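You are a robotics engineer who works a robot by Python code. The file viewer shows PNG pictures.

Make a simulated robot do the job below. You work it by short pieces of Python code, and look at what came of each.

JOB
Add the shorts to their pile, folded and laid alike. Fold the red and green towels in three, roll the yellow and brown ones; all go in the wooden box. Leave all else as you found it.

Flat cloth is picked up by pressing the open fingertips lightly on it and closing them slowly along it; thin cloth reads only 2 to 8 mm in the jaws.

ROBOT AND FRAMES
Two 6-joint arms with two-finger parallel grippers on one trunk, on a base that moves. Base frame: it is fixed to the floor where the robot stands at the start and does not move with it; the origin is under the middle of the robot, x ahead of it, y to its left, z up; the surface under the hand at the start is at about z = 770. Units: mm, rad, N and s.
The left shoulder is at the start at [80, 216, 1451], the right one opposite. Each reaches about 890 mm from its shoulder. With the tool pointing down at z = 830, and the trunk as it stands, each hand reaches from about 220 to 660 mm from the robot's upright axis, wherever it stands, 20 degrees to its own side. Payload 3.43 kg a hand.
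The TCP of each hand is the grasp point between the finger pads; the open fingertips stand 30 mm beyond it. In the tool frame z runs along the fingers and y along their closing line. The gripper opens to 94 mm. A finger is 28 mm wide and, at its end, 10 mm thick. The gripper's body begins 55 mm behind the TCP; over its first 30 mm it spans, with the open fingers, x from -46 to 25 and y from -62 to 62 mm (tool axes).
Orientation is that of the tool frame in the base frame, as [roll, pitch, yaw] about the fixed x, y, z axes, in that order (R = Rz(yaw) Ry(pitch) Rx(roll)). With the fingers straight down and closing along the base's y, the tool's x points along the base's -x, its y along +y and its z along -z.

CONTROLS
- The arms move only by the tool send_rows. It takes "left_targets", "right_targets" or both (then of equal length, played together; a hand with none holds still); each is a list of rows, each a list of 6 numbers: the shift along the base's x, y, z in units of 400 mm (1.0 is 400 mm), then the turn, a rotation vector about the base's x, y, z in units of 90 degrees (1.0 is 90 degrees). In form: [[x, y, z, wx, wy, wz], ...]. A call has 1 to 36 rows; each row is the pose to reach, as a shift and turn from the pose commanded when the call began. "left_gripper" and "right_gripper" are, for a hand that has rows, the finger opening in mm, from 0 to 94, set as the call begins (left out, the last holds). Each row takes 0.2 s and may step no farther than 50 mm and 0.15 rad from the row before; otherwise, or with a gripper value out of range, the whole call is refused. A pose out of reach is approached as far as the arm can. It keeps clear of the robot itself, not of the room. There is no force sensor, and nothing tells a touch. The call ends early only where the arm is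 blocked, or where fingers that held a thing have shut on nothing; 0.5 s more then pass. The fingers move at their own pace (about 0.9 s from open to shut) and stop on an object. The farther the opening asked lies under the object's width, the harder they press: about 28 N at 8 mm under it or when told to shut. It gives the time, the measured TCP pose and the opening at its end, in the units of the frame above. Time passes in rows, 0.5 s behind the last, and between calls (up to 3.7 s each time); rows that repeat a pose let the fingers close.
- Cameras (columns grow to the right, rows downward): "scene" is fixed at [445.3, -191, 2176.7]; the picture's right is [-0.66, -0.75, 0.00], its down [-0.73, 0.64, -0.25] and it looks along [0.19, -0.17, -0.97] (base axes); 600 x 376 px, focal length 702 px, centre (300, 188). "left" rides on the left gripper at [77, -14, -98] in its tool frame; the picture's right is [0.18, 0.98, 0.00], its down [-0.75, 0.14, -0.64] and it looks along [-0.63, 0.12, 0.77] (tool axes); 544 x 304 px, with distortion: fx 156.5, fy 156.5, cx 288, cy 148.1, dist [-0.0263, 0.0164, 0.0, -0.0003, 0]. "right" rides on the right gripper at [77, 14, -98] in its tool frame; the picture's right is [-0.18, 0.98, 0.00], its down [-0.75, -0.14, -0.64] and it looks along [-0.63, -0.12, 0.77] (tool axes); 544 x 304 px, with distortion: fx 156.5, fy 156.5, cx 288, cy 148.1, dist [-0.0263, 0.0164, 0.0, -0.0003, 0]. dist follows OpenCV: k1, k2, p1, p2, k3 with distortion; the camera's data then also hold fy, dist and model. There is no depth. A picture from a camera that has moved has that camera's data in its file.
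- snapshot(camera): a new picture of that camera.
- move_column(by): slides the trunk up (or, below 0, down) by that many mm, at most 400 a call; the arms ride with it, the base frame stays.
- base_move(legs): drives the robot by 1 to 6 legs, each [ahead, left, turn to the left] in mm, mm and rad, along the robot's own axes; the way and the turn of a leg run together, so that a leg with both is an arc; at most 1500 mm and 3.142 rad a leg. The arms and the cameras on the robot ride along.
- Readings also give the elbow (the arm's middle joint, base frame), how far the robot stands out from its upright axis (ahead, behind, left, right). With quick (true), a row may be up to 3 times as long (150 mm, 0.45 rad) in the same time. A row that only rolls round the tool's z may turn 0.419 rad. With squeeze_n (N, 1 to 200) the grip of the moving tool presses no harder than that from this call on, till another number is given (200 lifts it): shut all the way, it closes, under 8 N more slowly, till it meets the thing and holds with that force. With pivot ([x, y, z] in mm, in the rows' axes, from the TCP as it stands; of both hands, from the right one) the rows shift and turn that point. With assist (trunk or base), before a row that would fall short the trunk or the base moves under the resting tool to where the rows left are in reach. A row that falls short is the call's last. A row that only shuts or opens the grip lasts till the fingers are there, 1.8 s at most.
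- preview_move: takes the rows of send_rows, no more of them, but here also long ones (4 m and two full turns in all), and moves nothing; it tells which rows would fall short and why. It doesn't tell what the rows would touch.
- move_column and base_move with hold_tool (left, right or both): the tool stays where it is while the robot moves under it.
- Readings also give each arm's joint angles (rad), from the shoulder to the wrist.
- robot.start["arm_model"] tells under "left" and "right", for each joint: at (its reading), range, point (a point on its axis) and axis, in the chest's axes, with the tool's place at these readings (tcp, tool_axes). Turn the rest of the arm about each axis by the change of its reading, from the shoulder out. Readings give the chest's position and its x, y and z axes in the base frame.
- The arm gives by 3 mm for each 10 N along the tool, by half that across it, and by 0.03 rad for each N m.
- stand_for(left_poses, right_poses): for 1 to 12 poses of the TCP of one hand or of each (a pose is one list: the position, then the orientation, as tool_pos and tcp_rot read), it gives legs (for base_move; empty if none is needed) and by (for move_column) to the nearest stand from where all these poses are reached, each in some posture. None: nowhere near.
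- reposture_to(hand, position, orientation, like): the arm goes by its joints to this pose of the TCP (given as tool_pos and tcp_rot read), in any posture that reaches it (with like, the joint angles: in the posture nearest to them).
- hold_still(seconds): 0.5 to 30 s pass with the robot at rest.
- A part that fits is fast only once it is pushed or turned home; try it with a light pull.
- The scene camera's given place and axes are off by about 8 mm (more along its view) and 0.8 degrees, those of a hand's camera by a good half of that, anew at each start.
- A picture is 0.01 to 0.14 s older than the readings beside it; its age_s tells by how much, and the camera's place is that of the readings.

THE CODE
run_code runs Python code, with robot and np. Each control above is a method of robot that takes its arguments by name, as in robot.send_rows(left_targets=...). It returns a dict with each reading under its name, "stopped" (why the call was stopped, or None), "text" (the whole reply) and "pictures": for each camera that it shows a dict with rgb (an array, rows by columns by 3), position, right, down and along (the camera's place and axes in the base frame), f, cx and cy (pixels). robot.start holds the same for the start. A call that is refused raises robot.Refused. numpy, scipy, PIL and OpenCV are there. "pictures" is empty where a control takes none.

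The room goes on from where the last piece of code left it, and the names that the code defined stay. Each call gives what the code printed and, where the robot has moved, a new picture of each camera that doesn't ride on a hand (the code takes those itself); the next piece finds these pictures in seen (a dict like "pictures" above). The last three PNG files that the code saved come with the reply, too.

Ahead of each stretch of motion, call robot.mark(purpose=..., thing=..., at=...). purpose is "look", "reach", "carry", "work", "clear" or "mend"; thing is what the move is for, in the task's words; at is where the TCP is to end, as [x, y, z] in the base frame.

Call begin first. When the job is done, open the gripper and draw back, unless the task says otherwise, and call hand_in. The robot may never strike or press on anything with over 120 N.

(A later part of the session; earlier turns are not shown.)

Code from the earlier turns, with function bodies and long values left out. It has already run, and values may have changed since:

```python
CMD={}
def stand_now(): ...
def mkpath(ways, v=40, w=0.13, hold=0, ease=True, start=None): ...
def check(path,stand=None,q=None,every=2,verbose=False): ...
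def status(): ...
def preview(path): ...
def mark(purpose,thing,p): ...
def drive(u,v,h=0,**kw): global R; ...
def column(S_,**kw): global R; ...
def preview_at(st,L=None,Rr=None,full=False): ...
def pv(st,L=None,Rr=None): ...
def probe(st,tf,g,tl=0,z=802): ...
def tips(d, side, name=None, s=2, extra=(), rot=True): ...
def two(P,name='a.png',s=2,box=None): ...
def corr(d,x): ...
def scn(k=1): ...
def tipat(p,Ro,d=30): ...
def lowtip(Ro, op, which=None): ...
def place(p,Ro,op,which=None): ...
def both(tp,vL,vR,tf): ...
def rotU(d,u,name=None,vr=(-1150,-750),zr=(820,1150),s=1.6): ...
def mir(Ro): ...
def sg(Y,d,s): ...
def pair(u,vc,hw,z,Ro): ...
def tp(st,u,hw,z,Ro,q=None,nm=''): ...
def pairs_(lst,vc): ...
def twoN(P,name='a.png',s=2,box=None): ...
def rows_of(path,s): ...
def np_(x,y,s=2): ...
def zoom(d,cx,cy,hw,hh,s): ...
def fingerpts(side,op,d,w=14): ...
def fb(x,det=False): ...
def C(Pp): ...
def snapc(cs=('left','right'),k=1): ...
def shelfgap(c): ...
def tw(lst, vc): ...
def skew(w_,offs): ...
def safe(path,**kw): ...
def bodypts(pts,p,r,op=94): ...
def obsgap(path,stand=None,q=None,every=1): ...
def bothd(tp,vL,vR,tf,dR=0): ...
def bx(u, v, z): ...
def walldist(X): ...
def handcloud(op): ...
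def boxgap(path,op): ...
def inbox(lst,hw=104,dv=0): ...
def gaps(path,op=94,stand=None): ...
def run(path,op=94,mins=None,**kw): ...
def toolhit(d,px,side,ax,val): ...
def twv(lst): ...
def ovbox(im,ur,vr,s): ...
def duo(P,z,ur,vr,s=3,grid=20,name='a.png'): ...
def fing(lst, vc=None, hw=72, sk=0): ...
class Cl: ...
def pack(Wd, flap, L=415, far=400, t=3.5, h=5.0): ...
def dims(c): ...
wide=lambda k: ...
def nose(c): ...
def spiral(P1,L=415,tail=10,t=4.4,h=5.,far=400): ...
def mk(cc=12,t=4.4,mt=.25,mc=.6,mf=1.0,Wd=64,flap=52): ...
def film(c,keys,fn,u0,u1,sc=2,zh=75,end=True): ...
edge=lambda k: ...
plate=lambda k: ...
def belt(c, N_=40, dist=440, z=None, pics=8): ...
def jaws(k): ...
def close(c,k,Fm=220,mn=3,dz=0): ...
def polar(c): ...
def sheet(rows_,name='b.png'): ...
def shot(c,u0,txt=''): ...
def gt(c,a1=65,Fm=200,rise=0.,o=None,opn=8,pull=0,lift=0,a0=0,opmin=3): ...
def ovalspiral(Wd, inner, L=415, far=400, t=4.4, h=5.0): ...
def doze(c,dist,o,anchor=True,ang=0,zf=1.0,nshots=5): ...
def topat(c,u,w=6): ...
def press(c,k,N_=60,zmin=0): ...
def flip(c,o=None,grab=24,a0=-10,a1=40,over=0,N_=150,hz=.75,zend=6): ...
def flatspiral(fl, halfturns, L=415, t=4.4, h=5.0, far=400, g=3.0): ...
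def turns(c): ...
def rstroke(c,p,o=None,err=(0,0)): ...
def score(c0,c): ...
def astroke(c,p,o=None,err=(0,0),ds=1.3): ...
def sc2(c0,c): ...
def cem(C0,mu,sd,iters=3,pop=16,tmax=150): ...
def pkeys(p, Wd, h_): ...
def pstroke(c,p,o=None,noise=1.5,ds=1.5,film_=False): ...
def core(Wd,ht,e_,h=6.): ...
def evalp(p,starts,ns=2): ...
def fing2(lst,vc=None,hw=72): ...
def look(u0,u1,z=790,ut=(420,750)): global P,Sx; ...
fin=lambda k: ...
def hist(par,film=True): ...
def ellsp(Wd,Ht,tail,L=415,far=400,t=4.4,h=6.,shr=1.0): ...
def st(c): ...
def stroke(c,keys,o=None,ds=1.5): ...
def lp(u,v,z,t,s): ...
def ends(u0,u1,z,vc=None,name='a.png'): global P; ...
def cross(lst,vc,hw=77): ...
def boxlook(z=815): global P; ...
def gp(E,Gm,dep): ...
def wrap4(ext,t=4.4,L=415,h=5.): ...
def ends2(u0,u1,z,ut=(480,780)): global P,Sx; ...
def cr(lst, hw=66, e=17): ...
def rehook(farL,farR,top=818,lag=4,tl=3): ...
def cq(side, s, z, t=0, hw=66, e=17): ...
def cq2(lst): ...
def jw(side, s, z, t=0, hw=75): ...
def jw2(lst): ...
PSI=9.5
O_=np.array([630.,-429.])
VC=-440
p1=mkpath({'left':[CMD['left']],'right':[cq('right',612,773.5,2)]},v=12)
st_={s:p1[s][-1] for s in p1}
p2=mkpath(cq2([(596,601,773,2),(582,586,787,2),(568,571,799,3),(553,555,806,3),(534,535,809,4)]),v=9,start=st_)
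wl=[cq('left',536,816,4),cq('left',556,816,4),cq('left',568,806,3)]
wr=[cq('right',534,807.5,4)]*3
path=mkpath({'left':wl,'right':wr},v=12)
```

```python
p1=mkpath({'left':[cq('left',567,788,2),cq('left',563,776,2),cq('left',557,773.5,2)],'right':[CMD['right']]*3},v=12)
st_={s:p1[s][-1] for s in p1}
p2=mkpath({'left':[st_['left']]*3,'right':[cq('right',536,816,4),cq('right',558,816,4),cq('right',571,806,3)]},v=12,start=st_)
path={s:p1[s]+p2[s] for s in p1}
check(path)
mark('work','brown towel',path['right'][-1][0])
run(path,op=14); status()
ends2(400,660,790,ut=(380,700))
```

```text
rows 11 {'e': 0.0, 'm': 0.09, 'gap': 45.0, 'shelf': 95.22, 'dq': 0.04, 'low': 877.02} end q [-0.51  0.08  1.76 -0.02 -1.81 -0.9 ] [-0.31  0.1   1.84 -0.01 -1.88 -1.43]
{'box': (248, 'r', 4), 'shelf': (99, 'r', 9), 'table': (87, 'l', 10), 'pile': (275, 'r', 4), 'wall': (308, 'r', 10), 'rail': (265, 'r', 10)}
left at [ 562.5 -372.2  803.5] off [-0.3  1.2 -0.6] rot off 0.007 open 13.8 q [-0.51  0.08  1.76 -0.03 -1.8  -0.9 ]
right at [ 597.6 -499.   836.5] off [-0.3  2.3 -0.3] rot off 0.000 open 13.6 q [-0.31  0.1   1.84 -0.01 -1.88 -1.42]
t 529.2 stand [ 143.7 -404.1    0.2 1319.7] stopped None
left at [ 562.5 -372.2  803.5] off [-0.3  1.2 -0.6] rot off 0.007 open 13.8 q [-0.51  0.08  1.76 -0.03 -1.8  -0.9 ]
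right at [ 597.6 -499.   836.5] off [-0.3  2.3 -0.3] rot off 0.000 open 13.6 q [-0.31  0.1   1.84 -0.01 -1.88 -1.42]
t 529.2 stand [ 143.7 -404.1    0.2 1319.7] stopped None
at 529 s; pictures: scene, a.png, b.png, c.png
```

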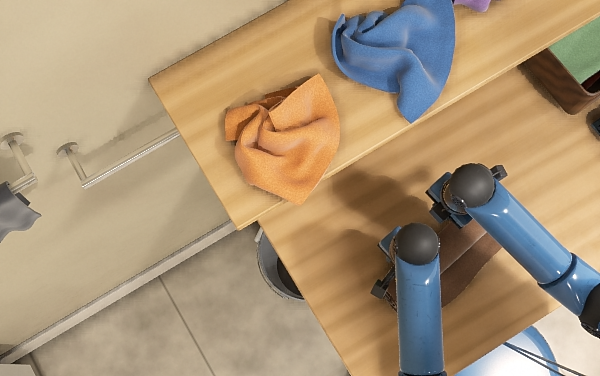

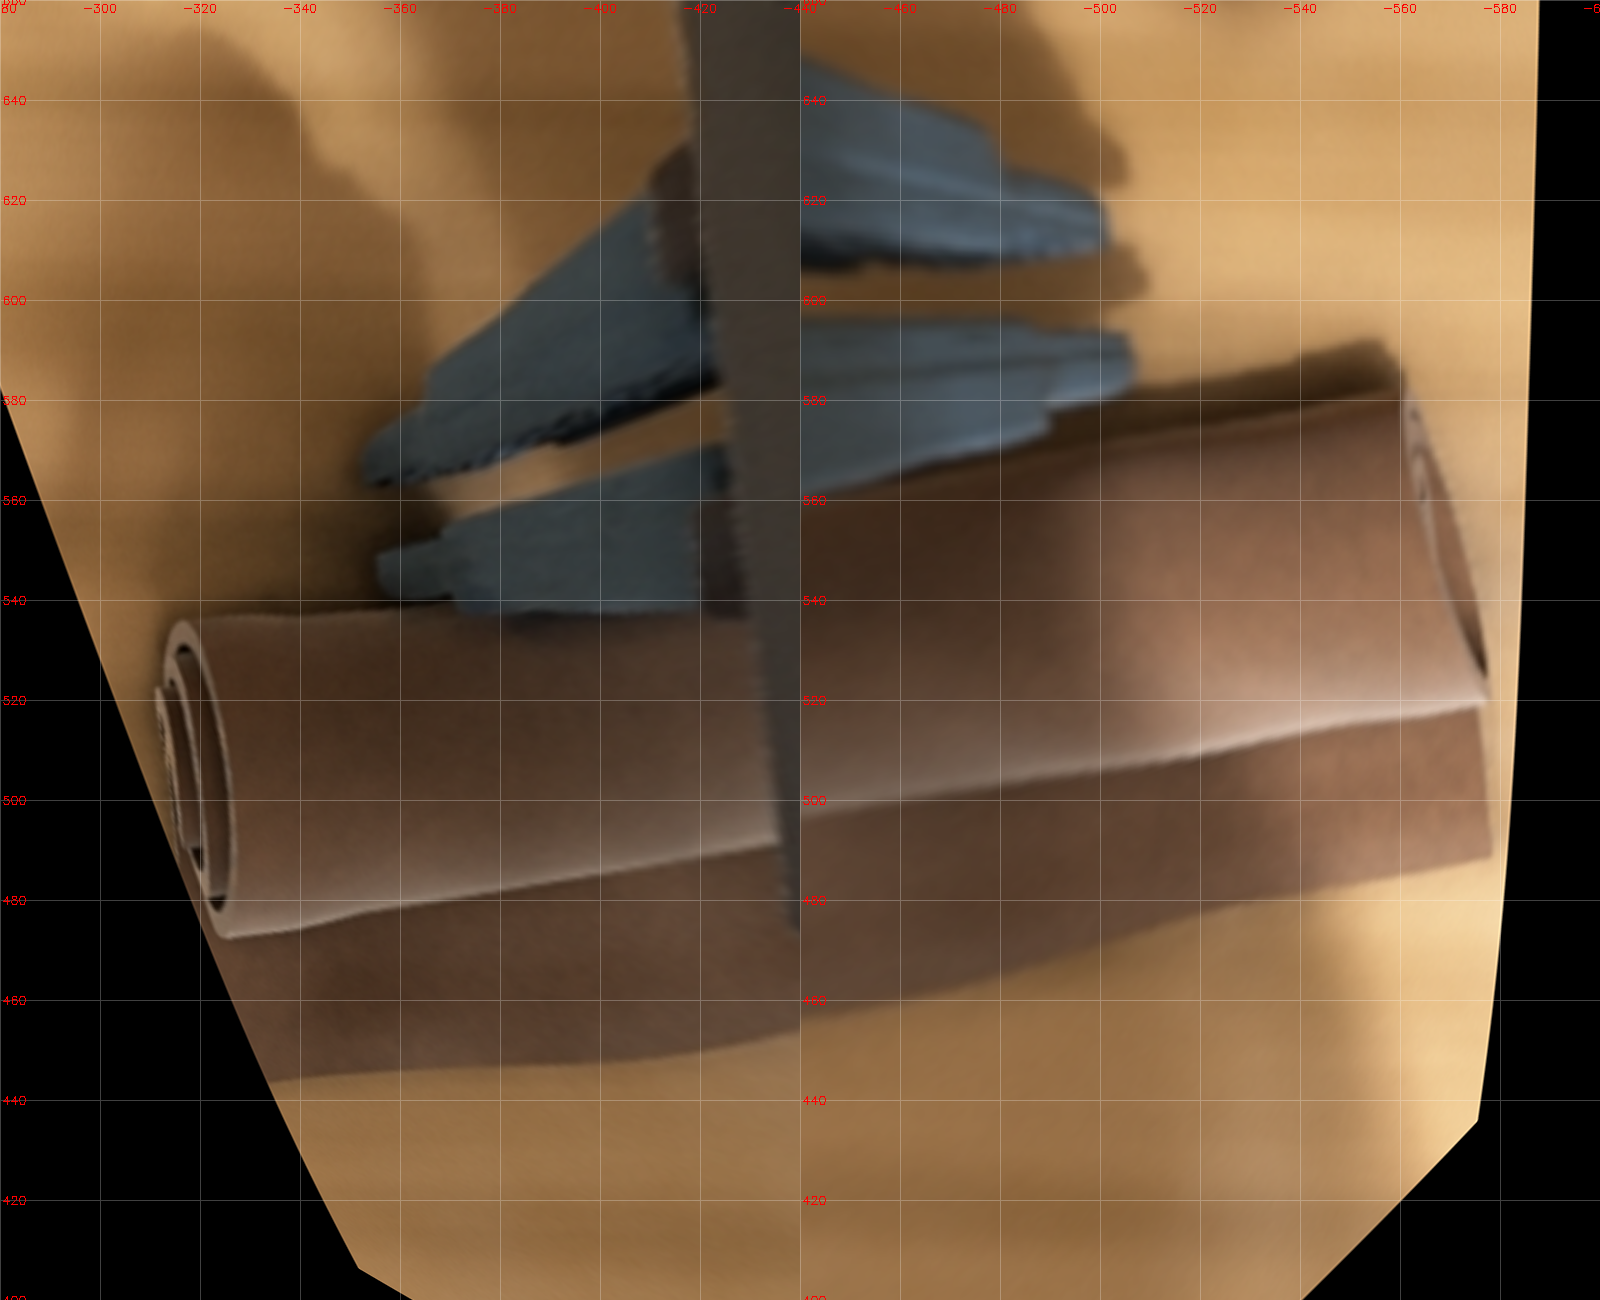

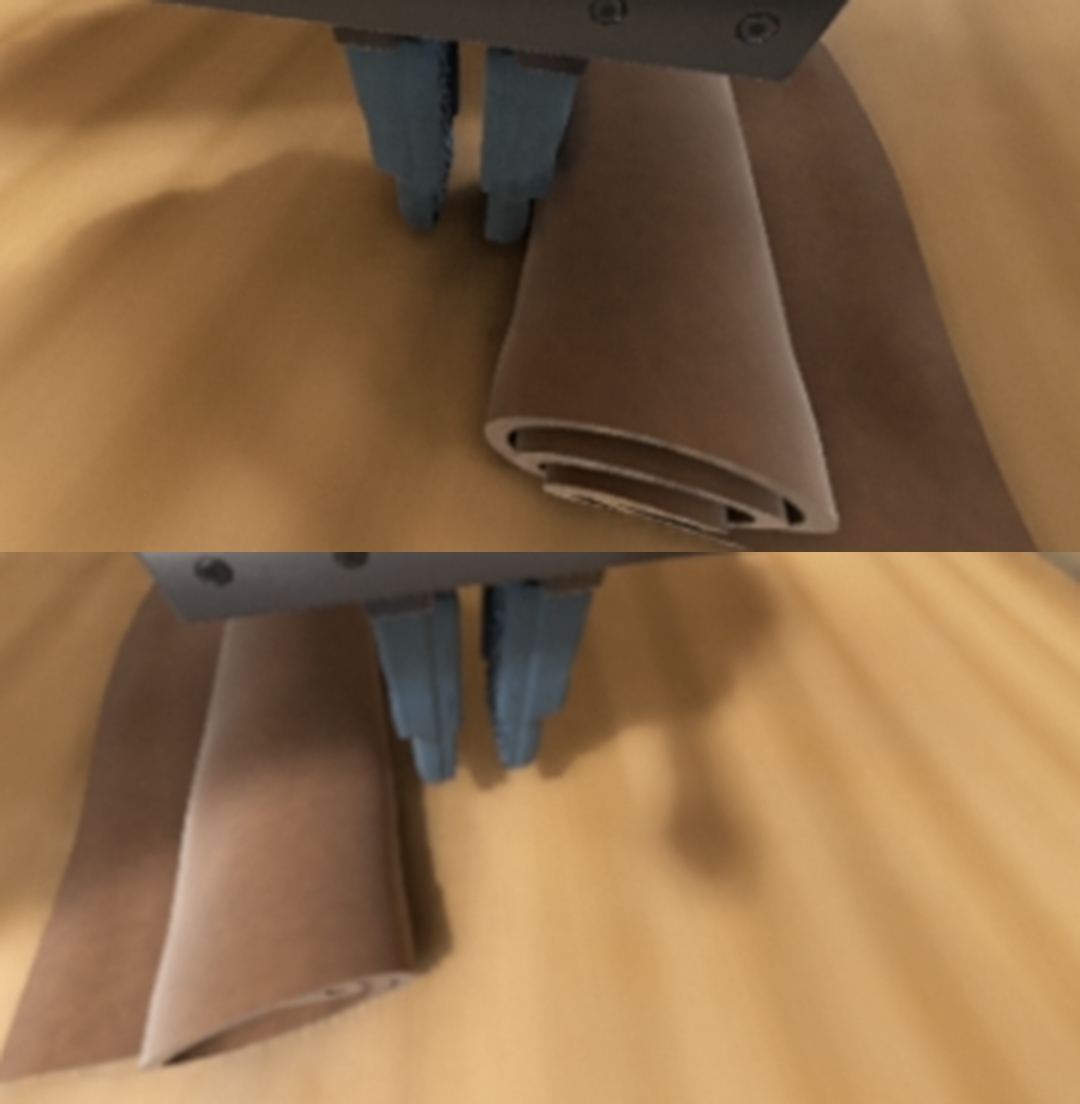

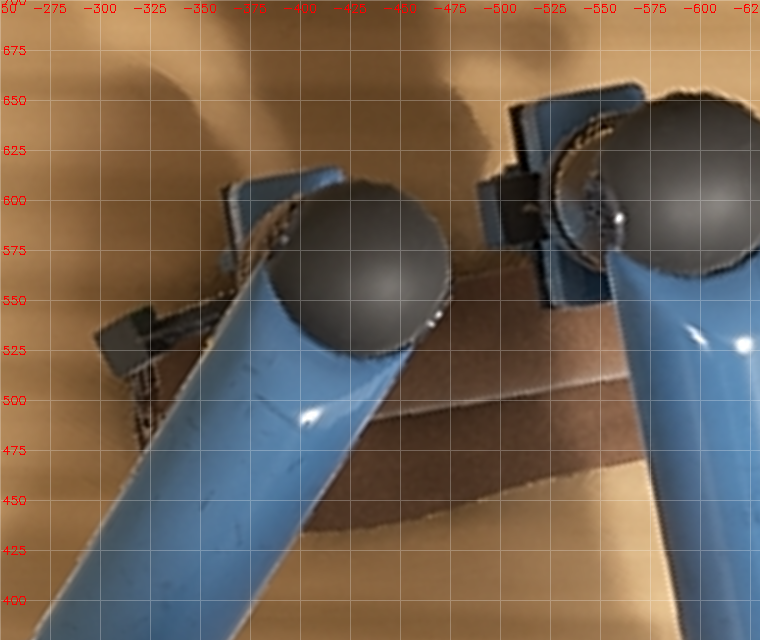

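```python
p1=mkpath({'left':[CMD['left']]*2,'right':[cq('right',570,788,2),cq('right',565,774,2)]},v=12)
st_={s:p1[s][-1] for s in p1}
p2=mkpath(cq2([(554,557,773,2),(540,542,787,2),(526,528,799.5,3),(511,512,806.5,4),(490,490,810,5)]),v=9,start=st_)
path={s:p1[s]+p2[s] for s in p1}
check(path)
mark('work','brown towel',path['right'][-1][0])
run(path,op=14); status()
ends2(380,620,790,ut=(360,680))
```

```text
rows 17 {'e': 0.0, 'm': 0.1, 'gap': 41.92, 'shelf': 98.39, 'dq': 0.04, 'low': 877.02} end q [-0.67 -0.06  2.03 -0.07 -1.91 -0.77] [-0.35 -0.14  2.11 -0.02 -1.89 -1.39]
{'box': (242, 'r', 5), 'shelf': (102, 'r', 0), 'table': (86, 'l', 5), 'pile': (268, 'r', 6), 'wall': (307, 'r', 1), 'rail': (265, 'r', 0)}
left at [ 495.1 -382.9  841.4] off [-0.1  1.7  0. ] rot off 0.005 open 13.8 q [-0.66 -0.06  2.03 -0.07 -1.91 -0.77]
right at [ 516.1 -512.8  841.1] off [-0.8  2.  -0.3] rot off 0.003 open 13.6 q [-0.36 -0.14  2.11 -0.02 -1.89 -1.38]
t 533.1 stand [ 143.7 -404.1    0.2 1319.7] stopped None
left at [ 495.1 -382.9  841.4] off [-0.1  1.7  0. ] rot off 0.005 open 13.8 q [-0.66 -0.06  2.03 -0.07 -1.91 -0.77]
right at [ 516.1 -512.8  841.1] off [-0.8  2.  -0.3] rot off 0.003 open 13.6 q [-0.36 -0.14  2.11 -0.02 -1.89 -1.38]
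t 533.1 stand [ 143.7 -404.1    0.2 1319.7] stopped None
at 533 s; pictures: scene, a.png, b.png, c.png
```

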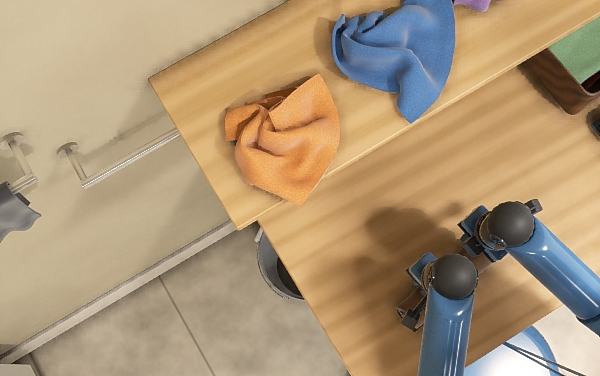

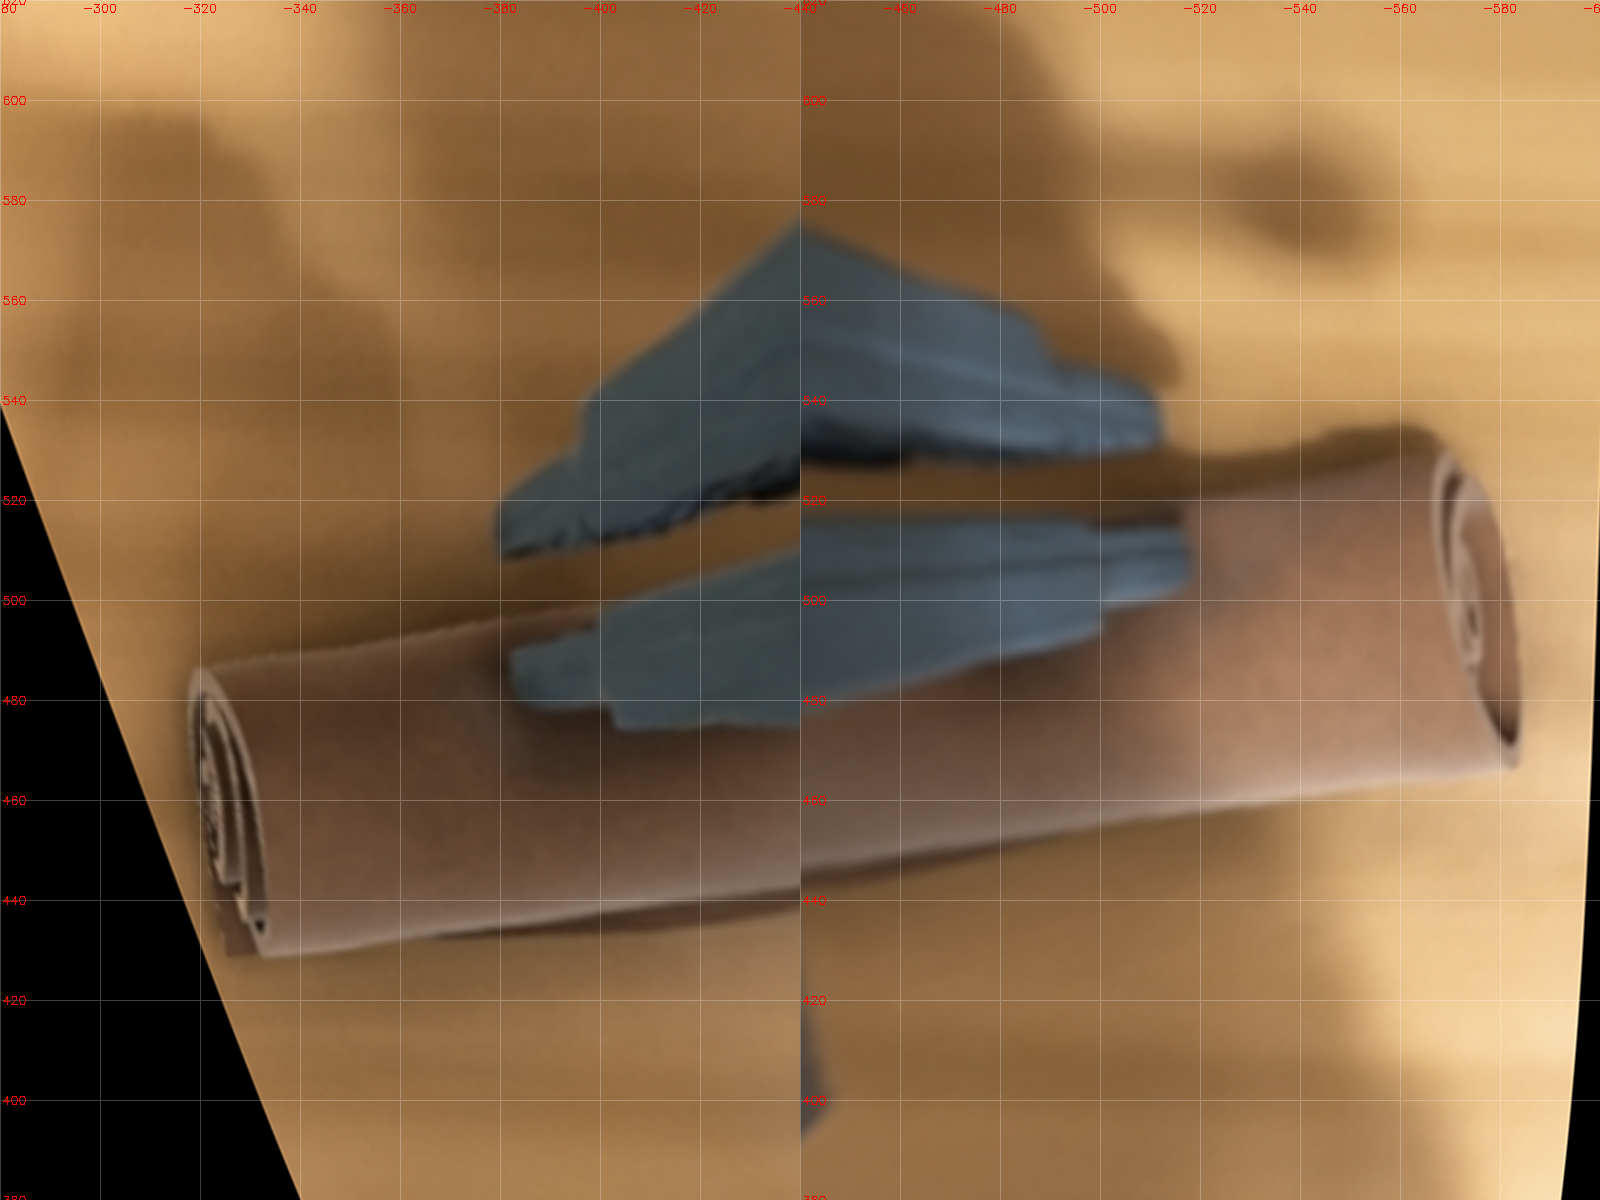

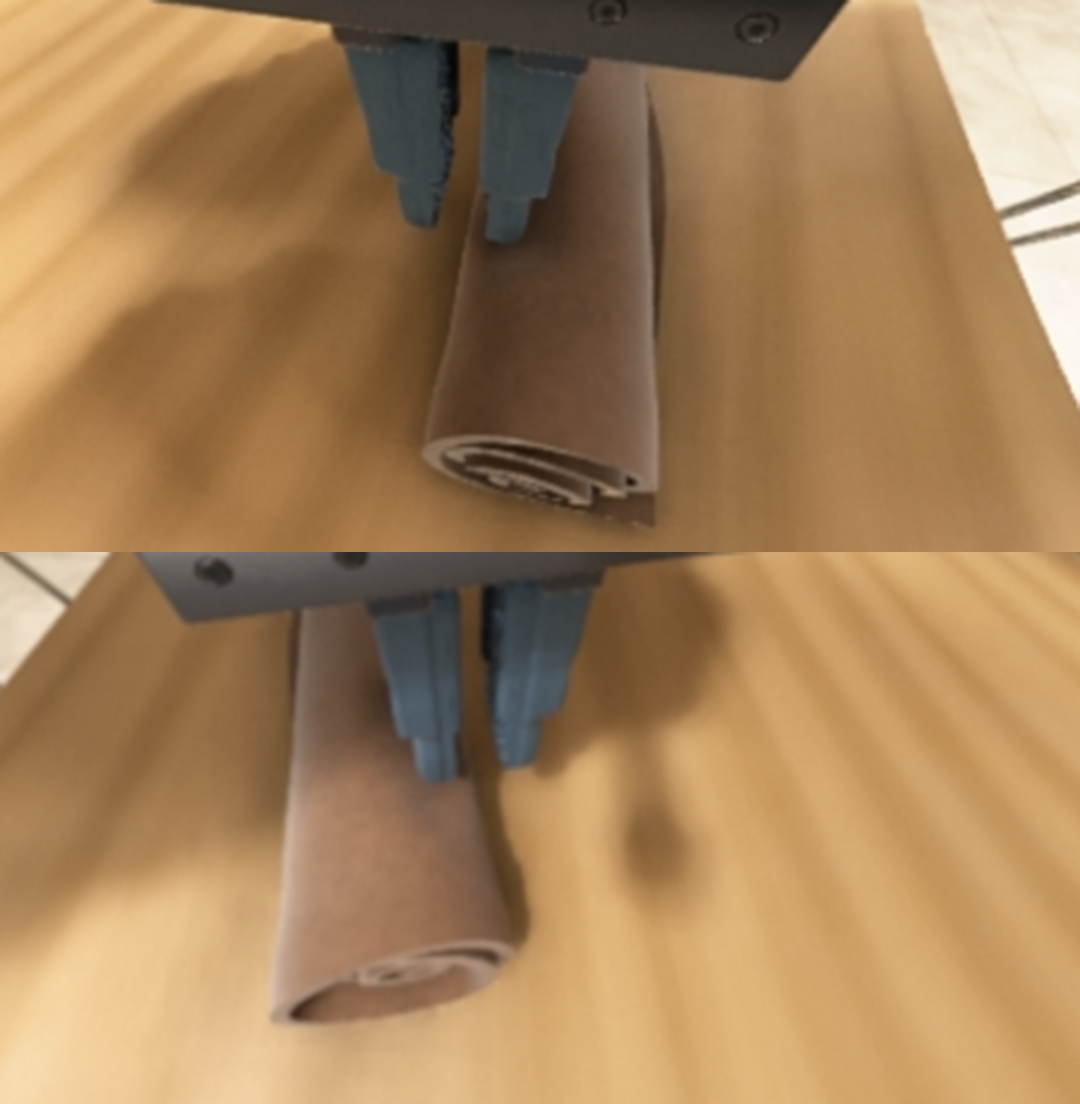

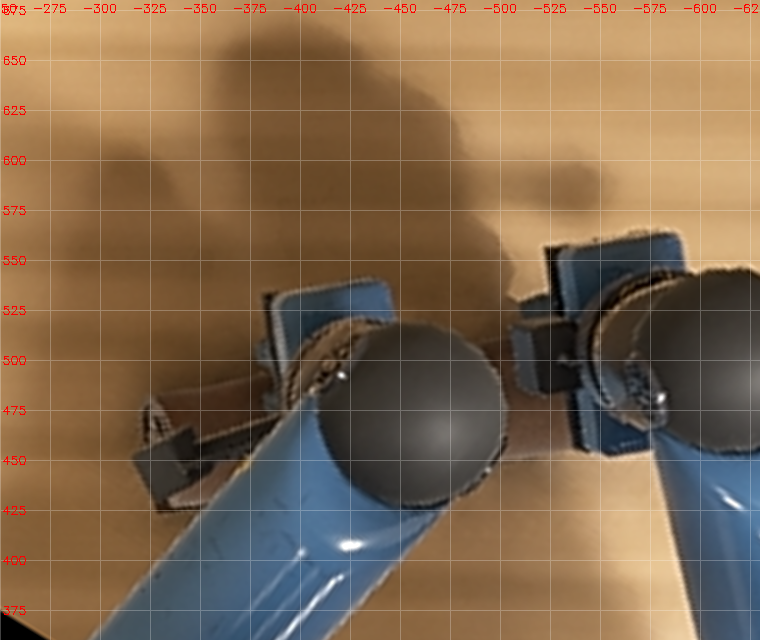

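```python
O2=np.array([477.,-450.])
wl=[cq('left',489,819,6),jw('left',8,822,6),jw('left',-4,816,6)]
wr=[cq('right',490,808.5,5)]*3
path=mkpath({'left':wl,'right':wr},v=10)
check(path)
chk=mkpath({'left':[jw('left',-4,778,4)],'right':[wr[-1]]},v=12,start={s:path[s][-1] for s in path}); check(chk)
mark('reach','brown towel',chk['left'][-1][0])
run(path,op=94,gl=94); status()
ends2(380,620,790,ut=(360,680))
```

```text
rows 7 {'e': 0.0, 'm': 0.07, 'gap': 41.97, 'shelf': 163.46, 'dq': 0.02, 'low': 900.64} end q [-0.74 -0.15  2.14 -0.09 -1.92 -0.7 ] [-0.35 -0.14  2.11 -0.02 -1.88 -1.39]
rows 5 {'e': 0.0, 'm': 0.1, 'gap': 60.38, 'shelf': 163.7, 'dq': 0.05, 'low': 880.69} end q [-0.71 -0.16  2.03 -0.06 -1.82 -0.71] [-0.35 -0.14  2.11 -0.02 -1.88 -1.39]
{'box': (253, 'r', 1), 'shelf': (167, 'r', 0), 'table': (119, 'r', 1), 'pile': (268, 'r', 6), 'wall': (386, 'r', 0), 'rail': (351, 'r', 0)}
left at [ 457.5 -376.   845.6] off [-0.   1.2 -0.2] rot off 0.004 open 94.1 q [-0.73 -0.15  2.14 -0.09 -1.92 -0.7 ]
right at [ 516.4 -512.9  839.9] off [-0.5  1.9  0. ] rot off 0.003 open 13.6 q [-0.36 -0.14  2.1  -0.02 -1.88 -1.38]
t 534.9 stand [ 143.4 -404.2    0.2 1319.7] stopped None
left at [ 457.5 -376.   845.6] off [-0.   1.2 -0.2] rot off 0.004 open 94.1 q [-0.73 -0.15  2.14 -0.09 -1.92 -0.7 ]
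right at [ 516.4 -512.9  839.9] off [-0.5  1.9  0. ] rot off 0.003 open 13.6 q [-0.36 -0.14  2.1  -0.02 -1.88 -1.38]
t 534.9 stand [ 143.4 -404.2    0.2 1319.7] stopped None
at 535 s; pictures: scene, a.png, b.png, c.png
```

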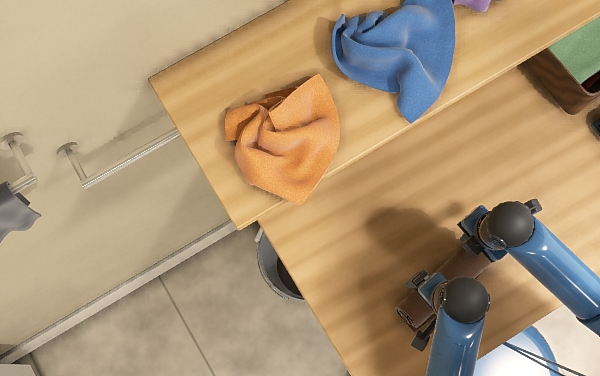

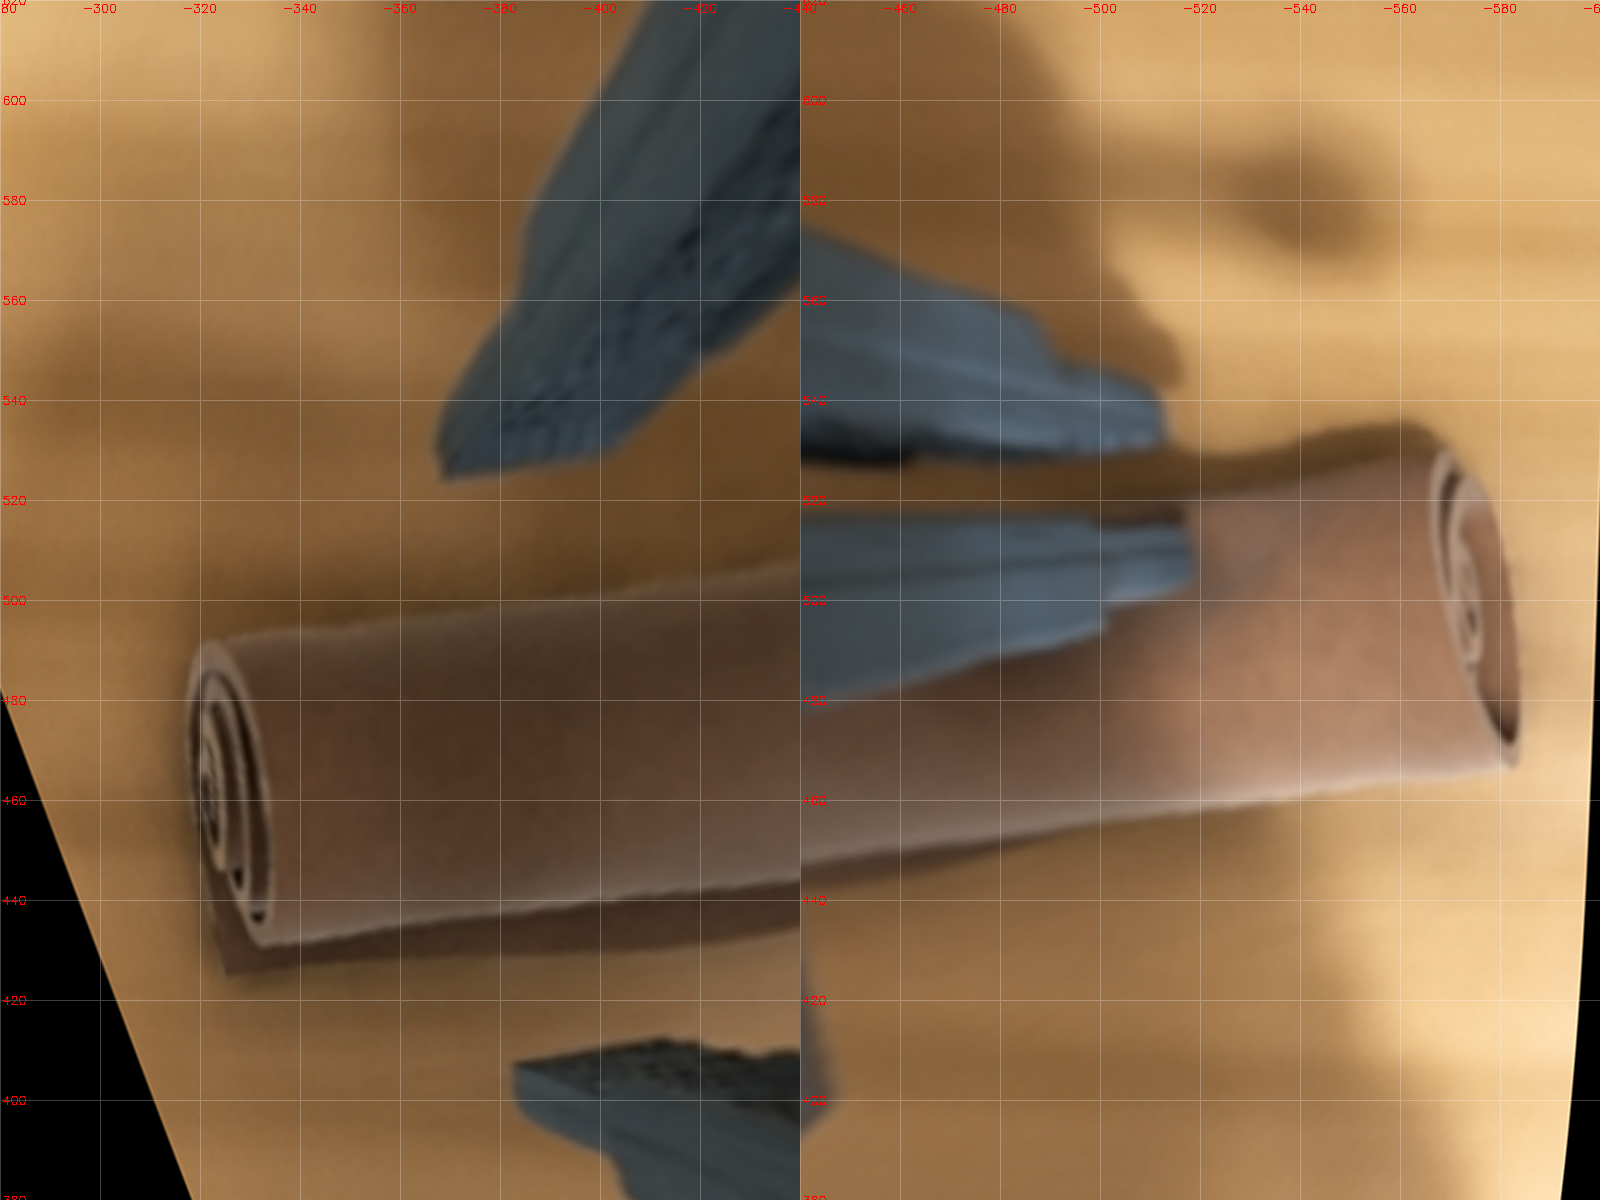

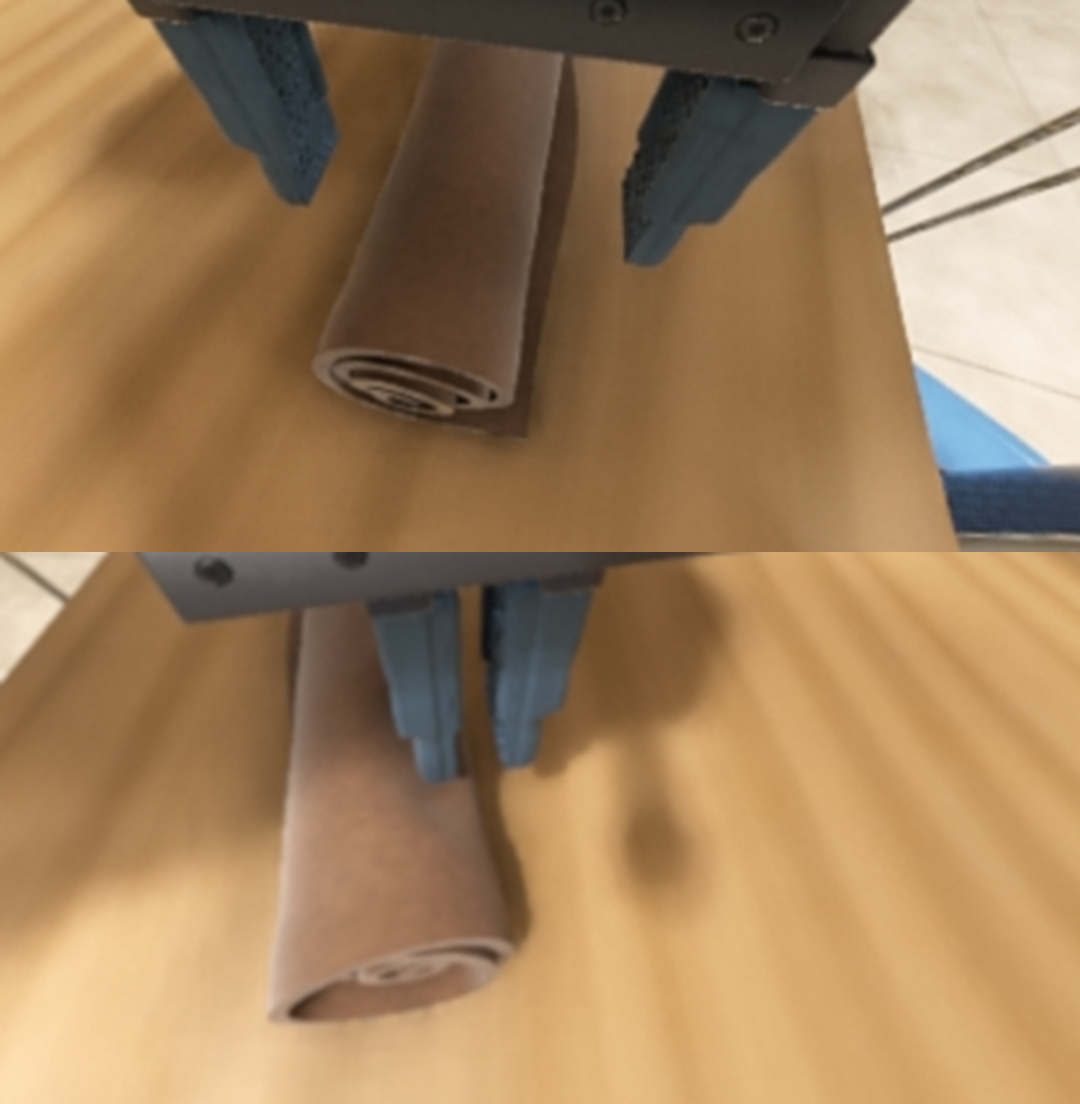

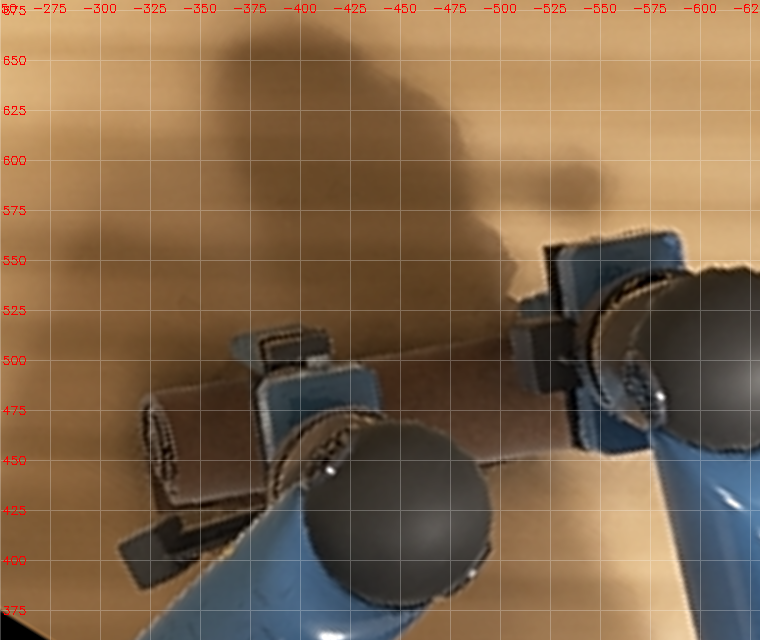

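```python
p1=mkpath({'left':[jw('left',-5,792,4),jw('left',-8,779,3),jw('left',-13,776.5,3)]},v=12)
check(p1); mark('reach','brown towel',p1['left'][-1][0]); run(p1,op=94)
p2=mkpath({'right':[cq('right',489,819,6),jw('right',8,822,6),jw('right',-3,816,6)]},v=10)
check(p2); mark('reach','brown towel',jw('right',-10,777,3)[0]); run(p2,op=94,gr=94); status()
ends2(380,620,790,ut=(360,680))
```

```text
rows 6 {'e': 0.0, 'm': 0.1, 'gap': 60.0, 'shelf': 163.7, 'dq': 0.03, 'low': 879.32} end q [-0.73 -0.17  2.03 -0.04 -1.83 -0.69] [-0.35 -0.14  2.11 -0.02 -1.88 -1.39]
{'box': (454, 'l', 4), 'shelf': (223, 'l', 0), 'table': (88, 'l', 5), 'pile': (441, 'l', 5), 'wall': (446, 'l', 2), 'rail': (409, 'l', 2)}
left at [ 449.6 -377.1  805.8] off [-0.7  1.4 -0.7] rot off 0.006 open 94.1 q [-0.73 -0.18  2.04 -0.04 -1.82 -0.69]
right at [ 516.3 -512.9  839.9] off [-0.6  1.9  0. ] rot off 0.003 open 13.6 q [-0.36 -0.14  2.1  -0.02 -1.88 -1.38]
t 536.7 stand [ 143.3 -404.2    0.2 1319.7] stopped None
rows 7 {'e': 0.0, 'm': 0.11, 'gap': 62.87, 'shelf': 162.57, 'dq': 0.03, 'low': 879.32} end q [-0.73 -0.17  2.03 -0.04 -1.83 -0.69] [-0.36 -0.24  2.22 -0.02 -1.87 -1.38]
{'box': (255, 'r', 0), 'shelf': (167, 'r', 0), 'table': (124, 'r', 6), 'pile': (260, 'r', 6), 'wall': (387, 'r', 0), 'rail': (353, 'r', 0)}
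left at [ 449.8 -377.   806. ] off [-0.5  1.4 -0.5] rot off 0.005 open 94.1 q [-0.73 -0.18  2.04 -0.04 -1.82 -0.69]
right at [ 482.4 -522.9  846. ] off [-0.9  2.   0.2] rot off 0.004 open 94.1 q [-0.37 -0.24  2.22 -0.02 -1.87 -1.37]
t 538.3 stand [ 143.2 -404.2    0.2 1319.7] stopped None
left at [ 449.8 -377.   806. ] off [-0.5  1.4 -0.5] rot off 0.005 open 94.1 q [-0.73 -0.18  2.04 -0.04 -1.82 -0.69]
right at [ 482.4 -522.9  846. ] off [-0.9  2.   0.2] rot off 0.004 open 94.1 q [-0.37 -0.24  2.22 -0.02 -1.87 -1.37]
t 538.3 stand [ 143.2 -404.2    0.2 1319.7] stopped None
at 538 s; pictures: scene, a.png, b.png, c.png
```

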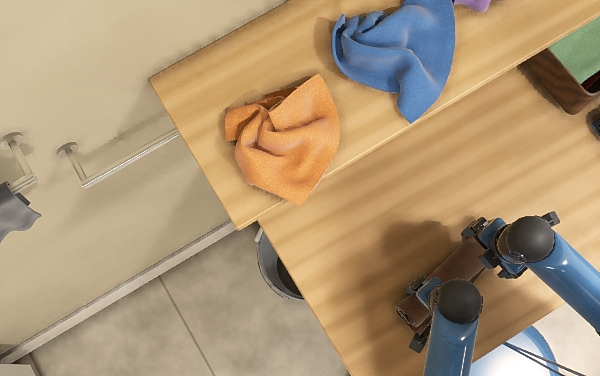

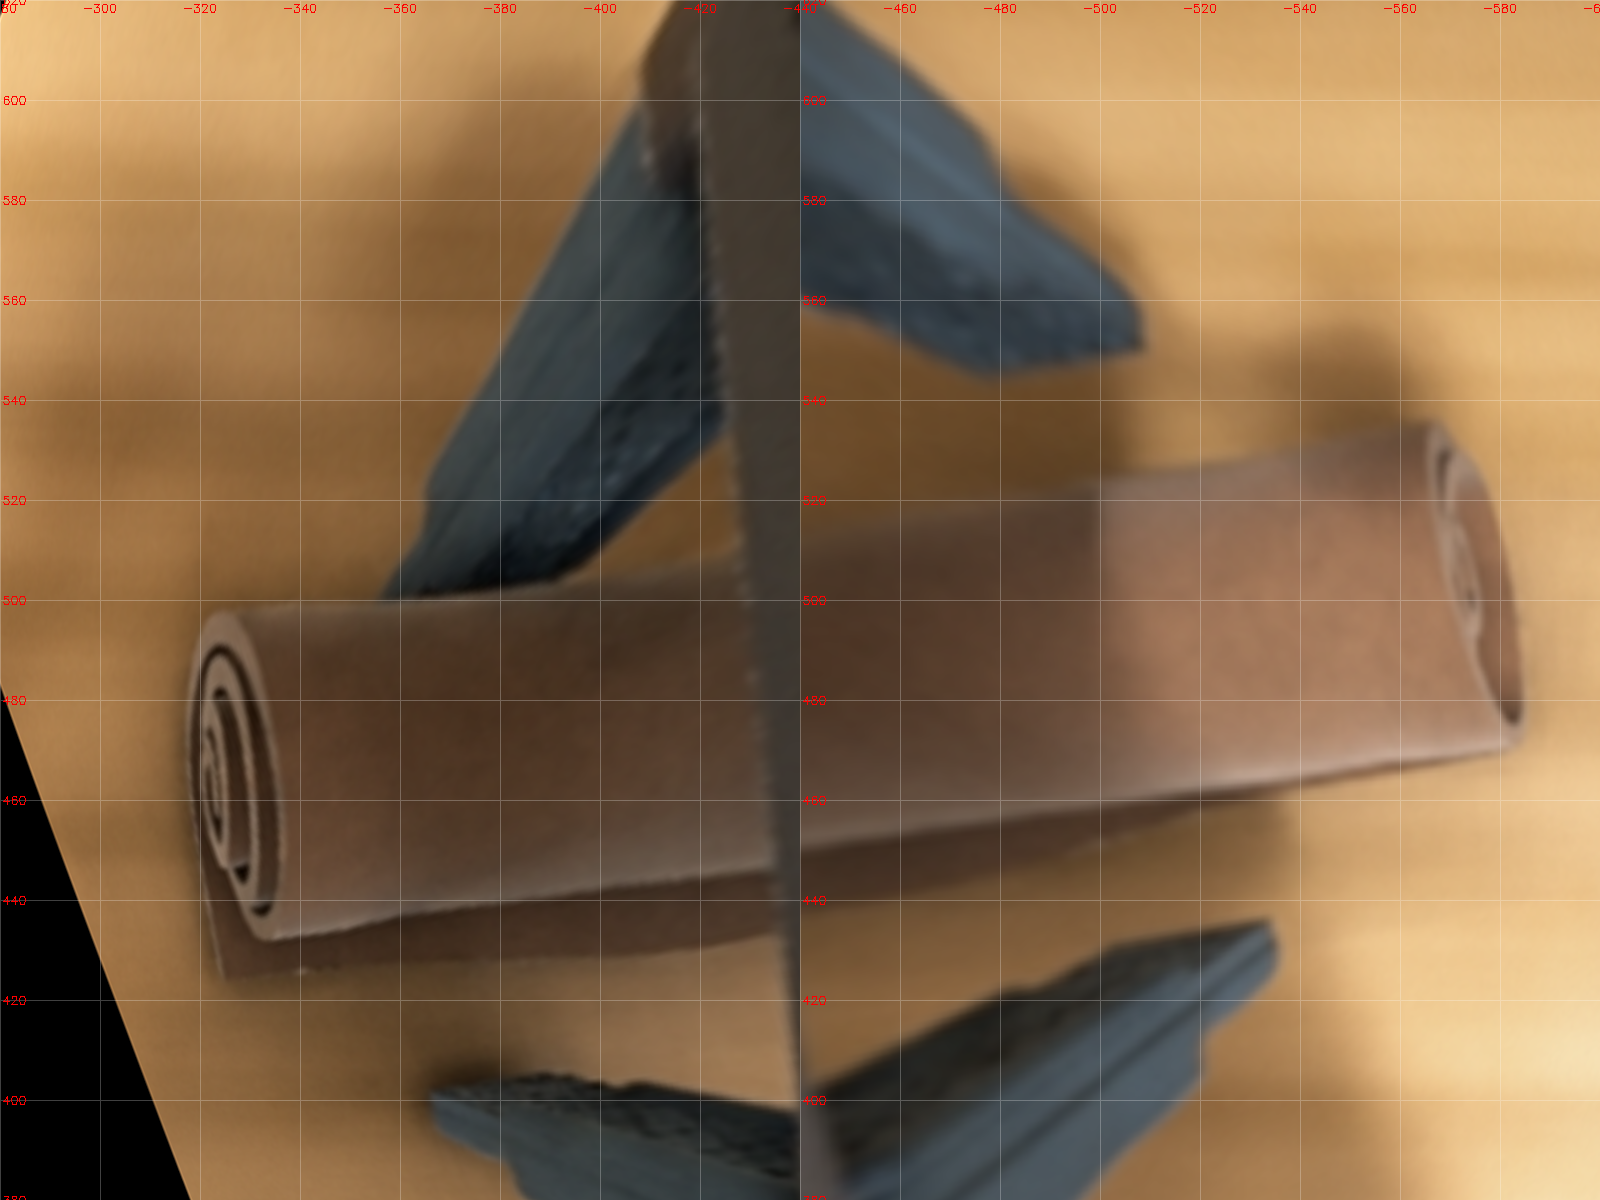

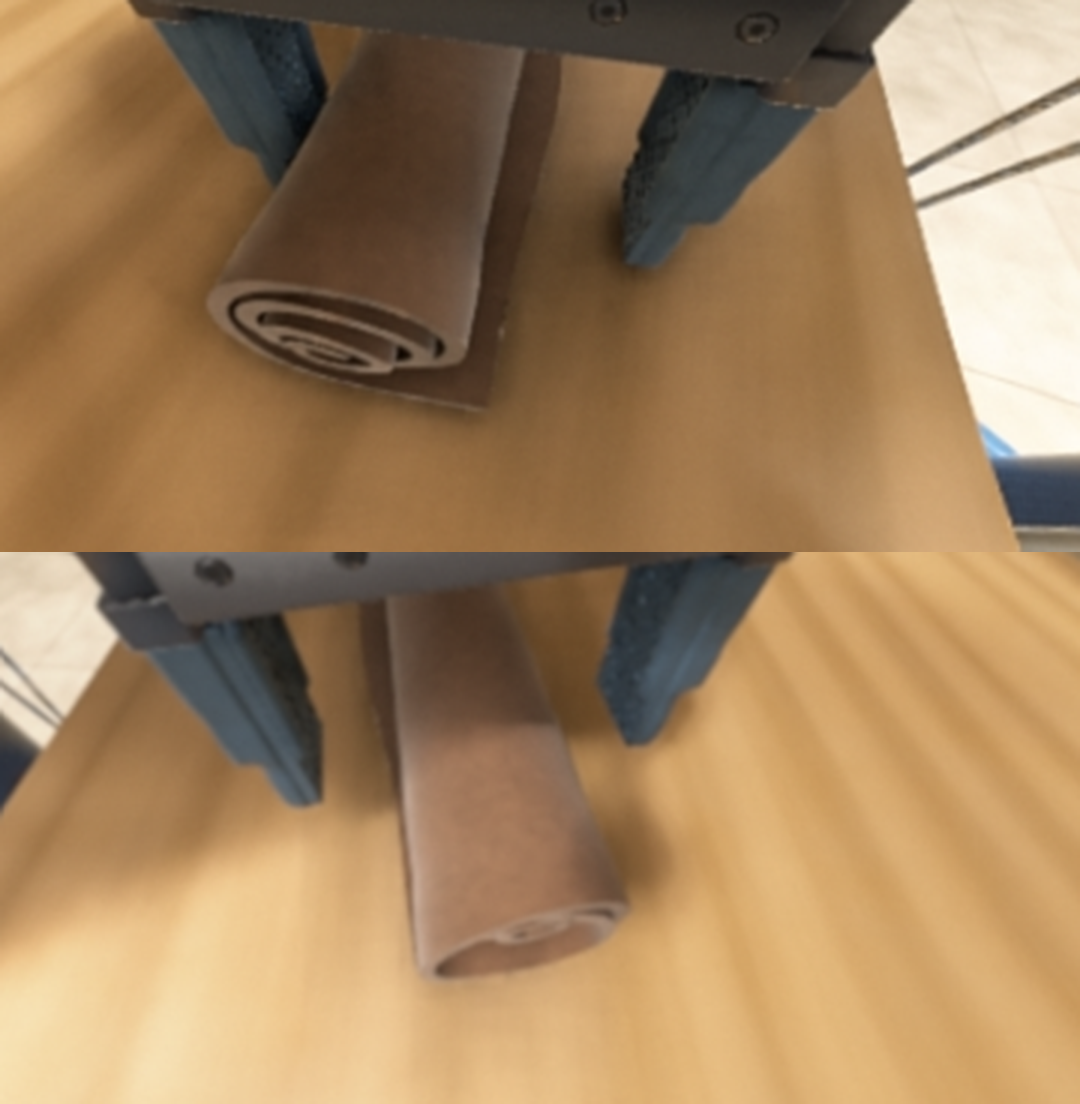

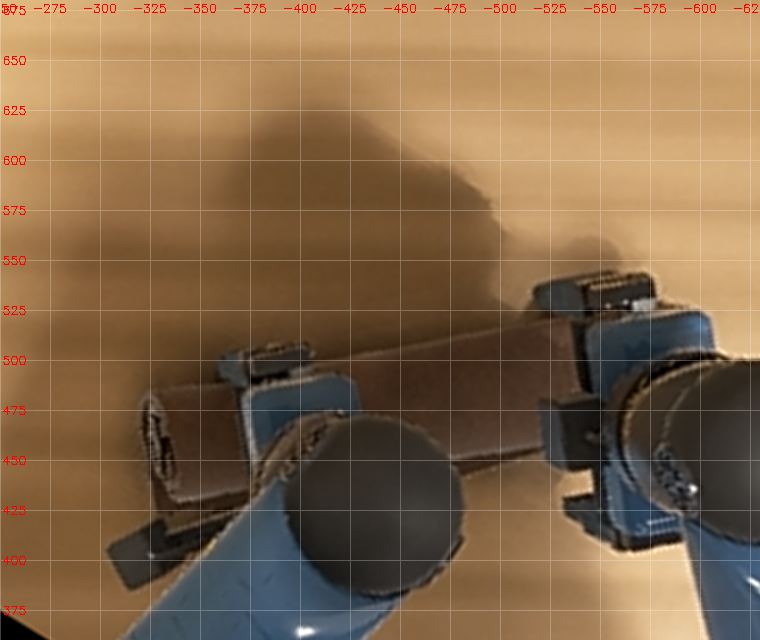

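```python
p1=mkpath({'right':[jw('right',-4,792,4),jw('right',-7,779,3),jw('right',-12,776.5,3)]},v=12)
check(p1); mark('reach','brown towel',p1['right'][-1][0]); run(p1,op=94)
seq=[(-13,776.5),(-13,778),(-13,781),(-13,784),(-13,785.5),(-13,785.5),(-13,785.5)]
p2={s:[jw(s,a+(1 if s=='right' else 0),z,3) for a,z in seq] for s in('left','right')}
mark('work','brown towel',p2['right'][-1][0]); run(p2,op=94,gl=39,gr=39); status()
ends2(380,620,800,ut=(360,680))
```

```text
rows 6 {'e': 0.0, 'm': 0.15, 'gap': 59.92, 'shelf': 195.21, 'dq': 0.03, 'low': 879.32} end q [-0.73 -0.17  2.03 -0.04 -1.83 -0.69] [-0.36 -0.26  2.11 -0.01 -1.8  -1.38]
{'box': (252, 'r', 3), 'shelf': (199, 'r', 0), 'table': (88, 'r', 5), 'pile': (247, 'r', 5), 'wall': (420, 'r', 2), 'rail': (384, 'r', 2)}
left at [ 450.  -377.   805.9] off [-0.3  1.4 -0.6] rot off 0.005 open 94.1 q [-0.73 -0.18  2.04 -0.04 -1.82 -0.69]
right at [ 475.5 -524.4  806.2] off [-0.5  1.8 -0.3] rot off 0.004 open 94.1 q [-0.37 -0.26  2.11 -0.01 -1.79 -1.37]
t 540.2 stand [ 143.5 -404.2    0.2 1319.7] stopped None
{'box': (253, 'r', 0), 'shelf': (209, 'r', 6), 'table': (88, 'l', 0), 'pile': (247, 'r', 0), 'wall': (426, 'r', 0), 'rail': (389, 'r', 6)}
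left at [ 450.4 -376.8  815.2] off [ 0.1  1.6 -0.3] rot off 0.004 open 38.4 q [-0.72 -0.17  2.06 -0.04 -1.85 -0.69]
right at [ 476.4 -524.4  815.9] off [0.4 1.8 0.4] rot off 0.002 open 37.9 q [-0.37 -0.25  2.13 -0.01 -1.83 -1.37]
t 543.4 stand [ 143.4 -404.2    0.2 1319.7] stopped None
left at [ 450.4 -376.8  815.2] off [ 0.1  1.6 -0.3] rot off 0.004 open 38.4 q [-0.72 -0.17  2.06 -0.04 -1.85 -0.69]
right at [ 476.4 -524.4  815.9] off [0.4 1.8 0.4] rot off 0.002 open 37.9 q [-0.37 -0.25  2.13 -0.01 -1.83 -1.37]
t 543.4 stand [ 143.4 -404.2    0.2 1319.7] stopped None
at 543 s; pictures: scene, a.png, b.png, c.png
```

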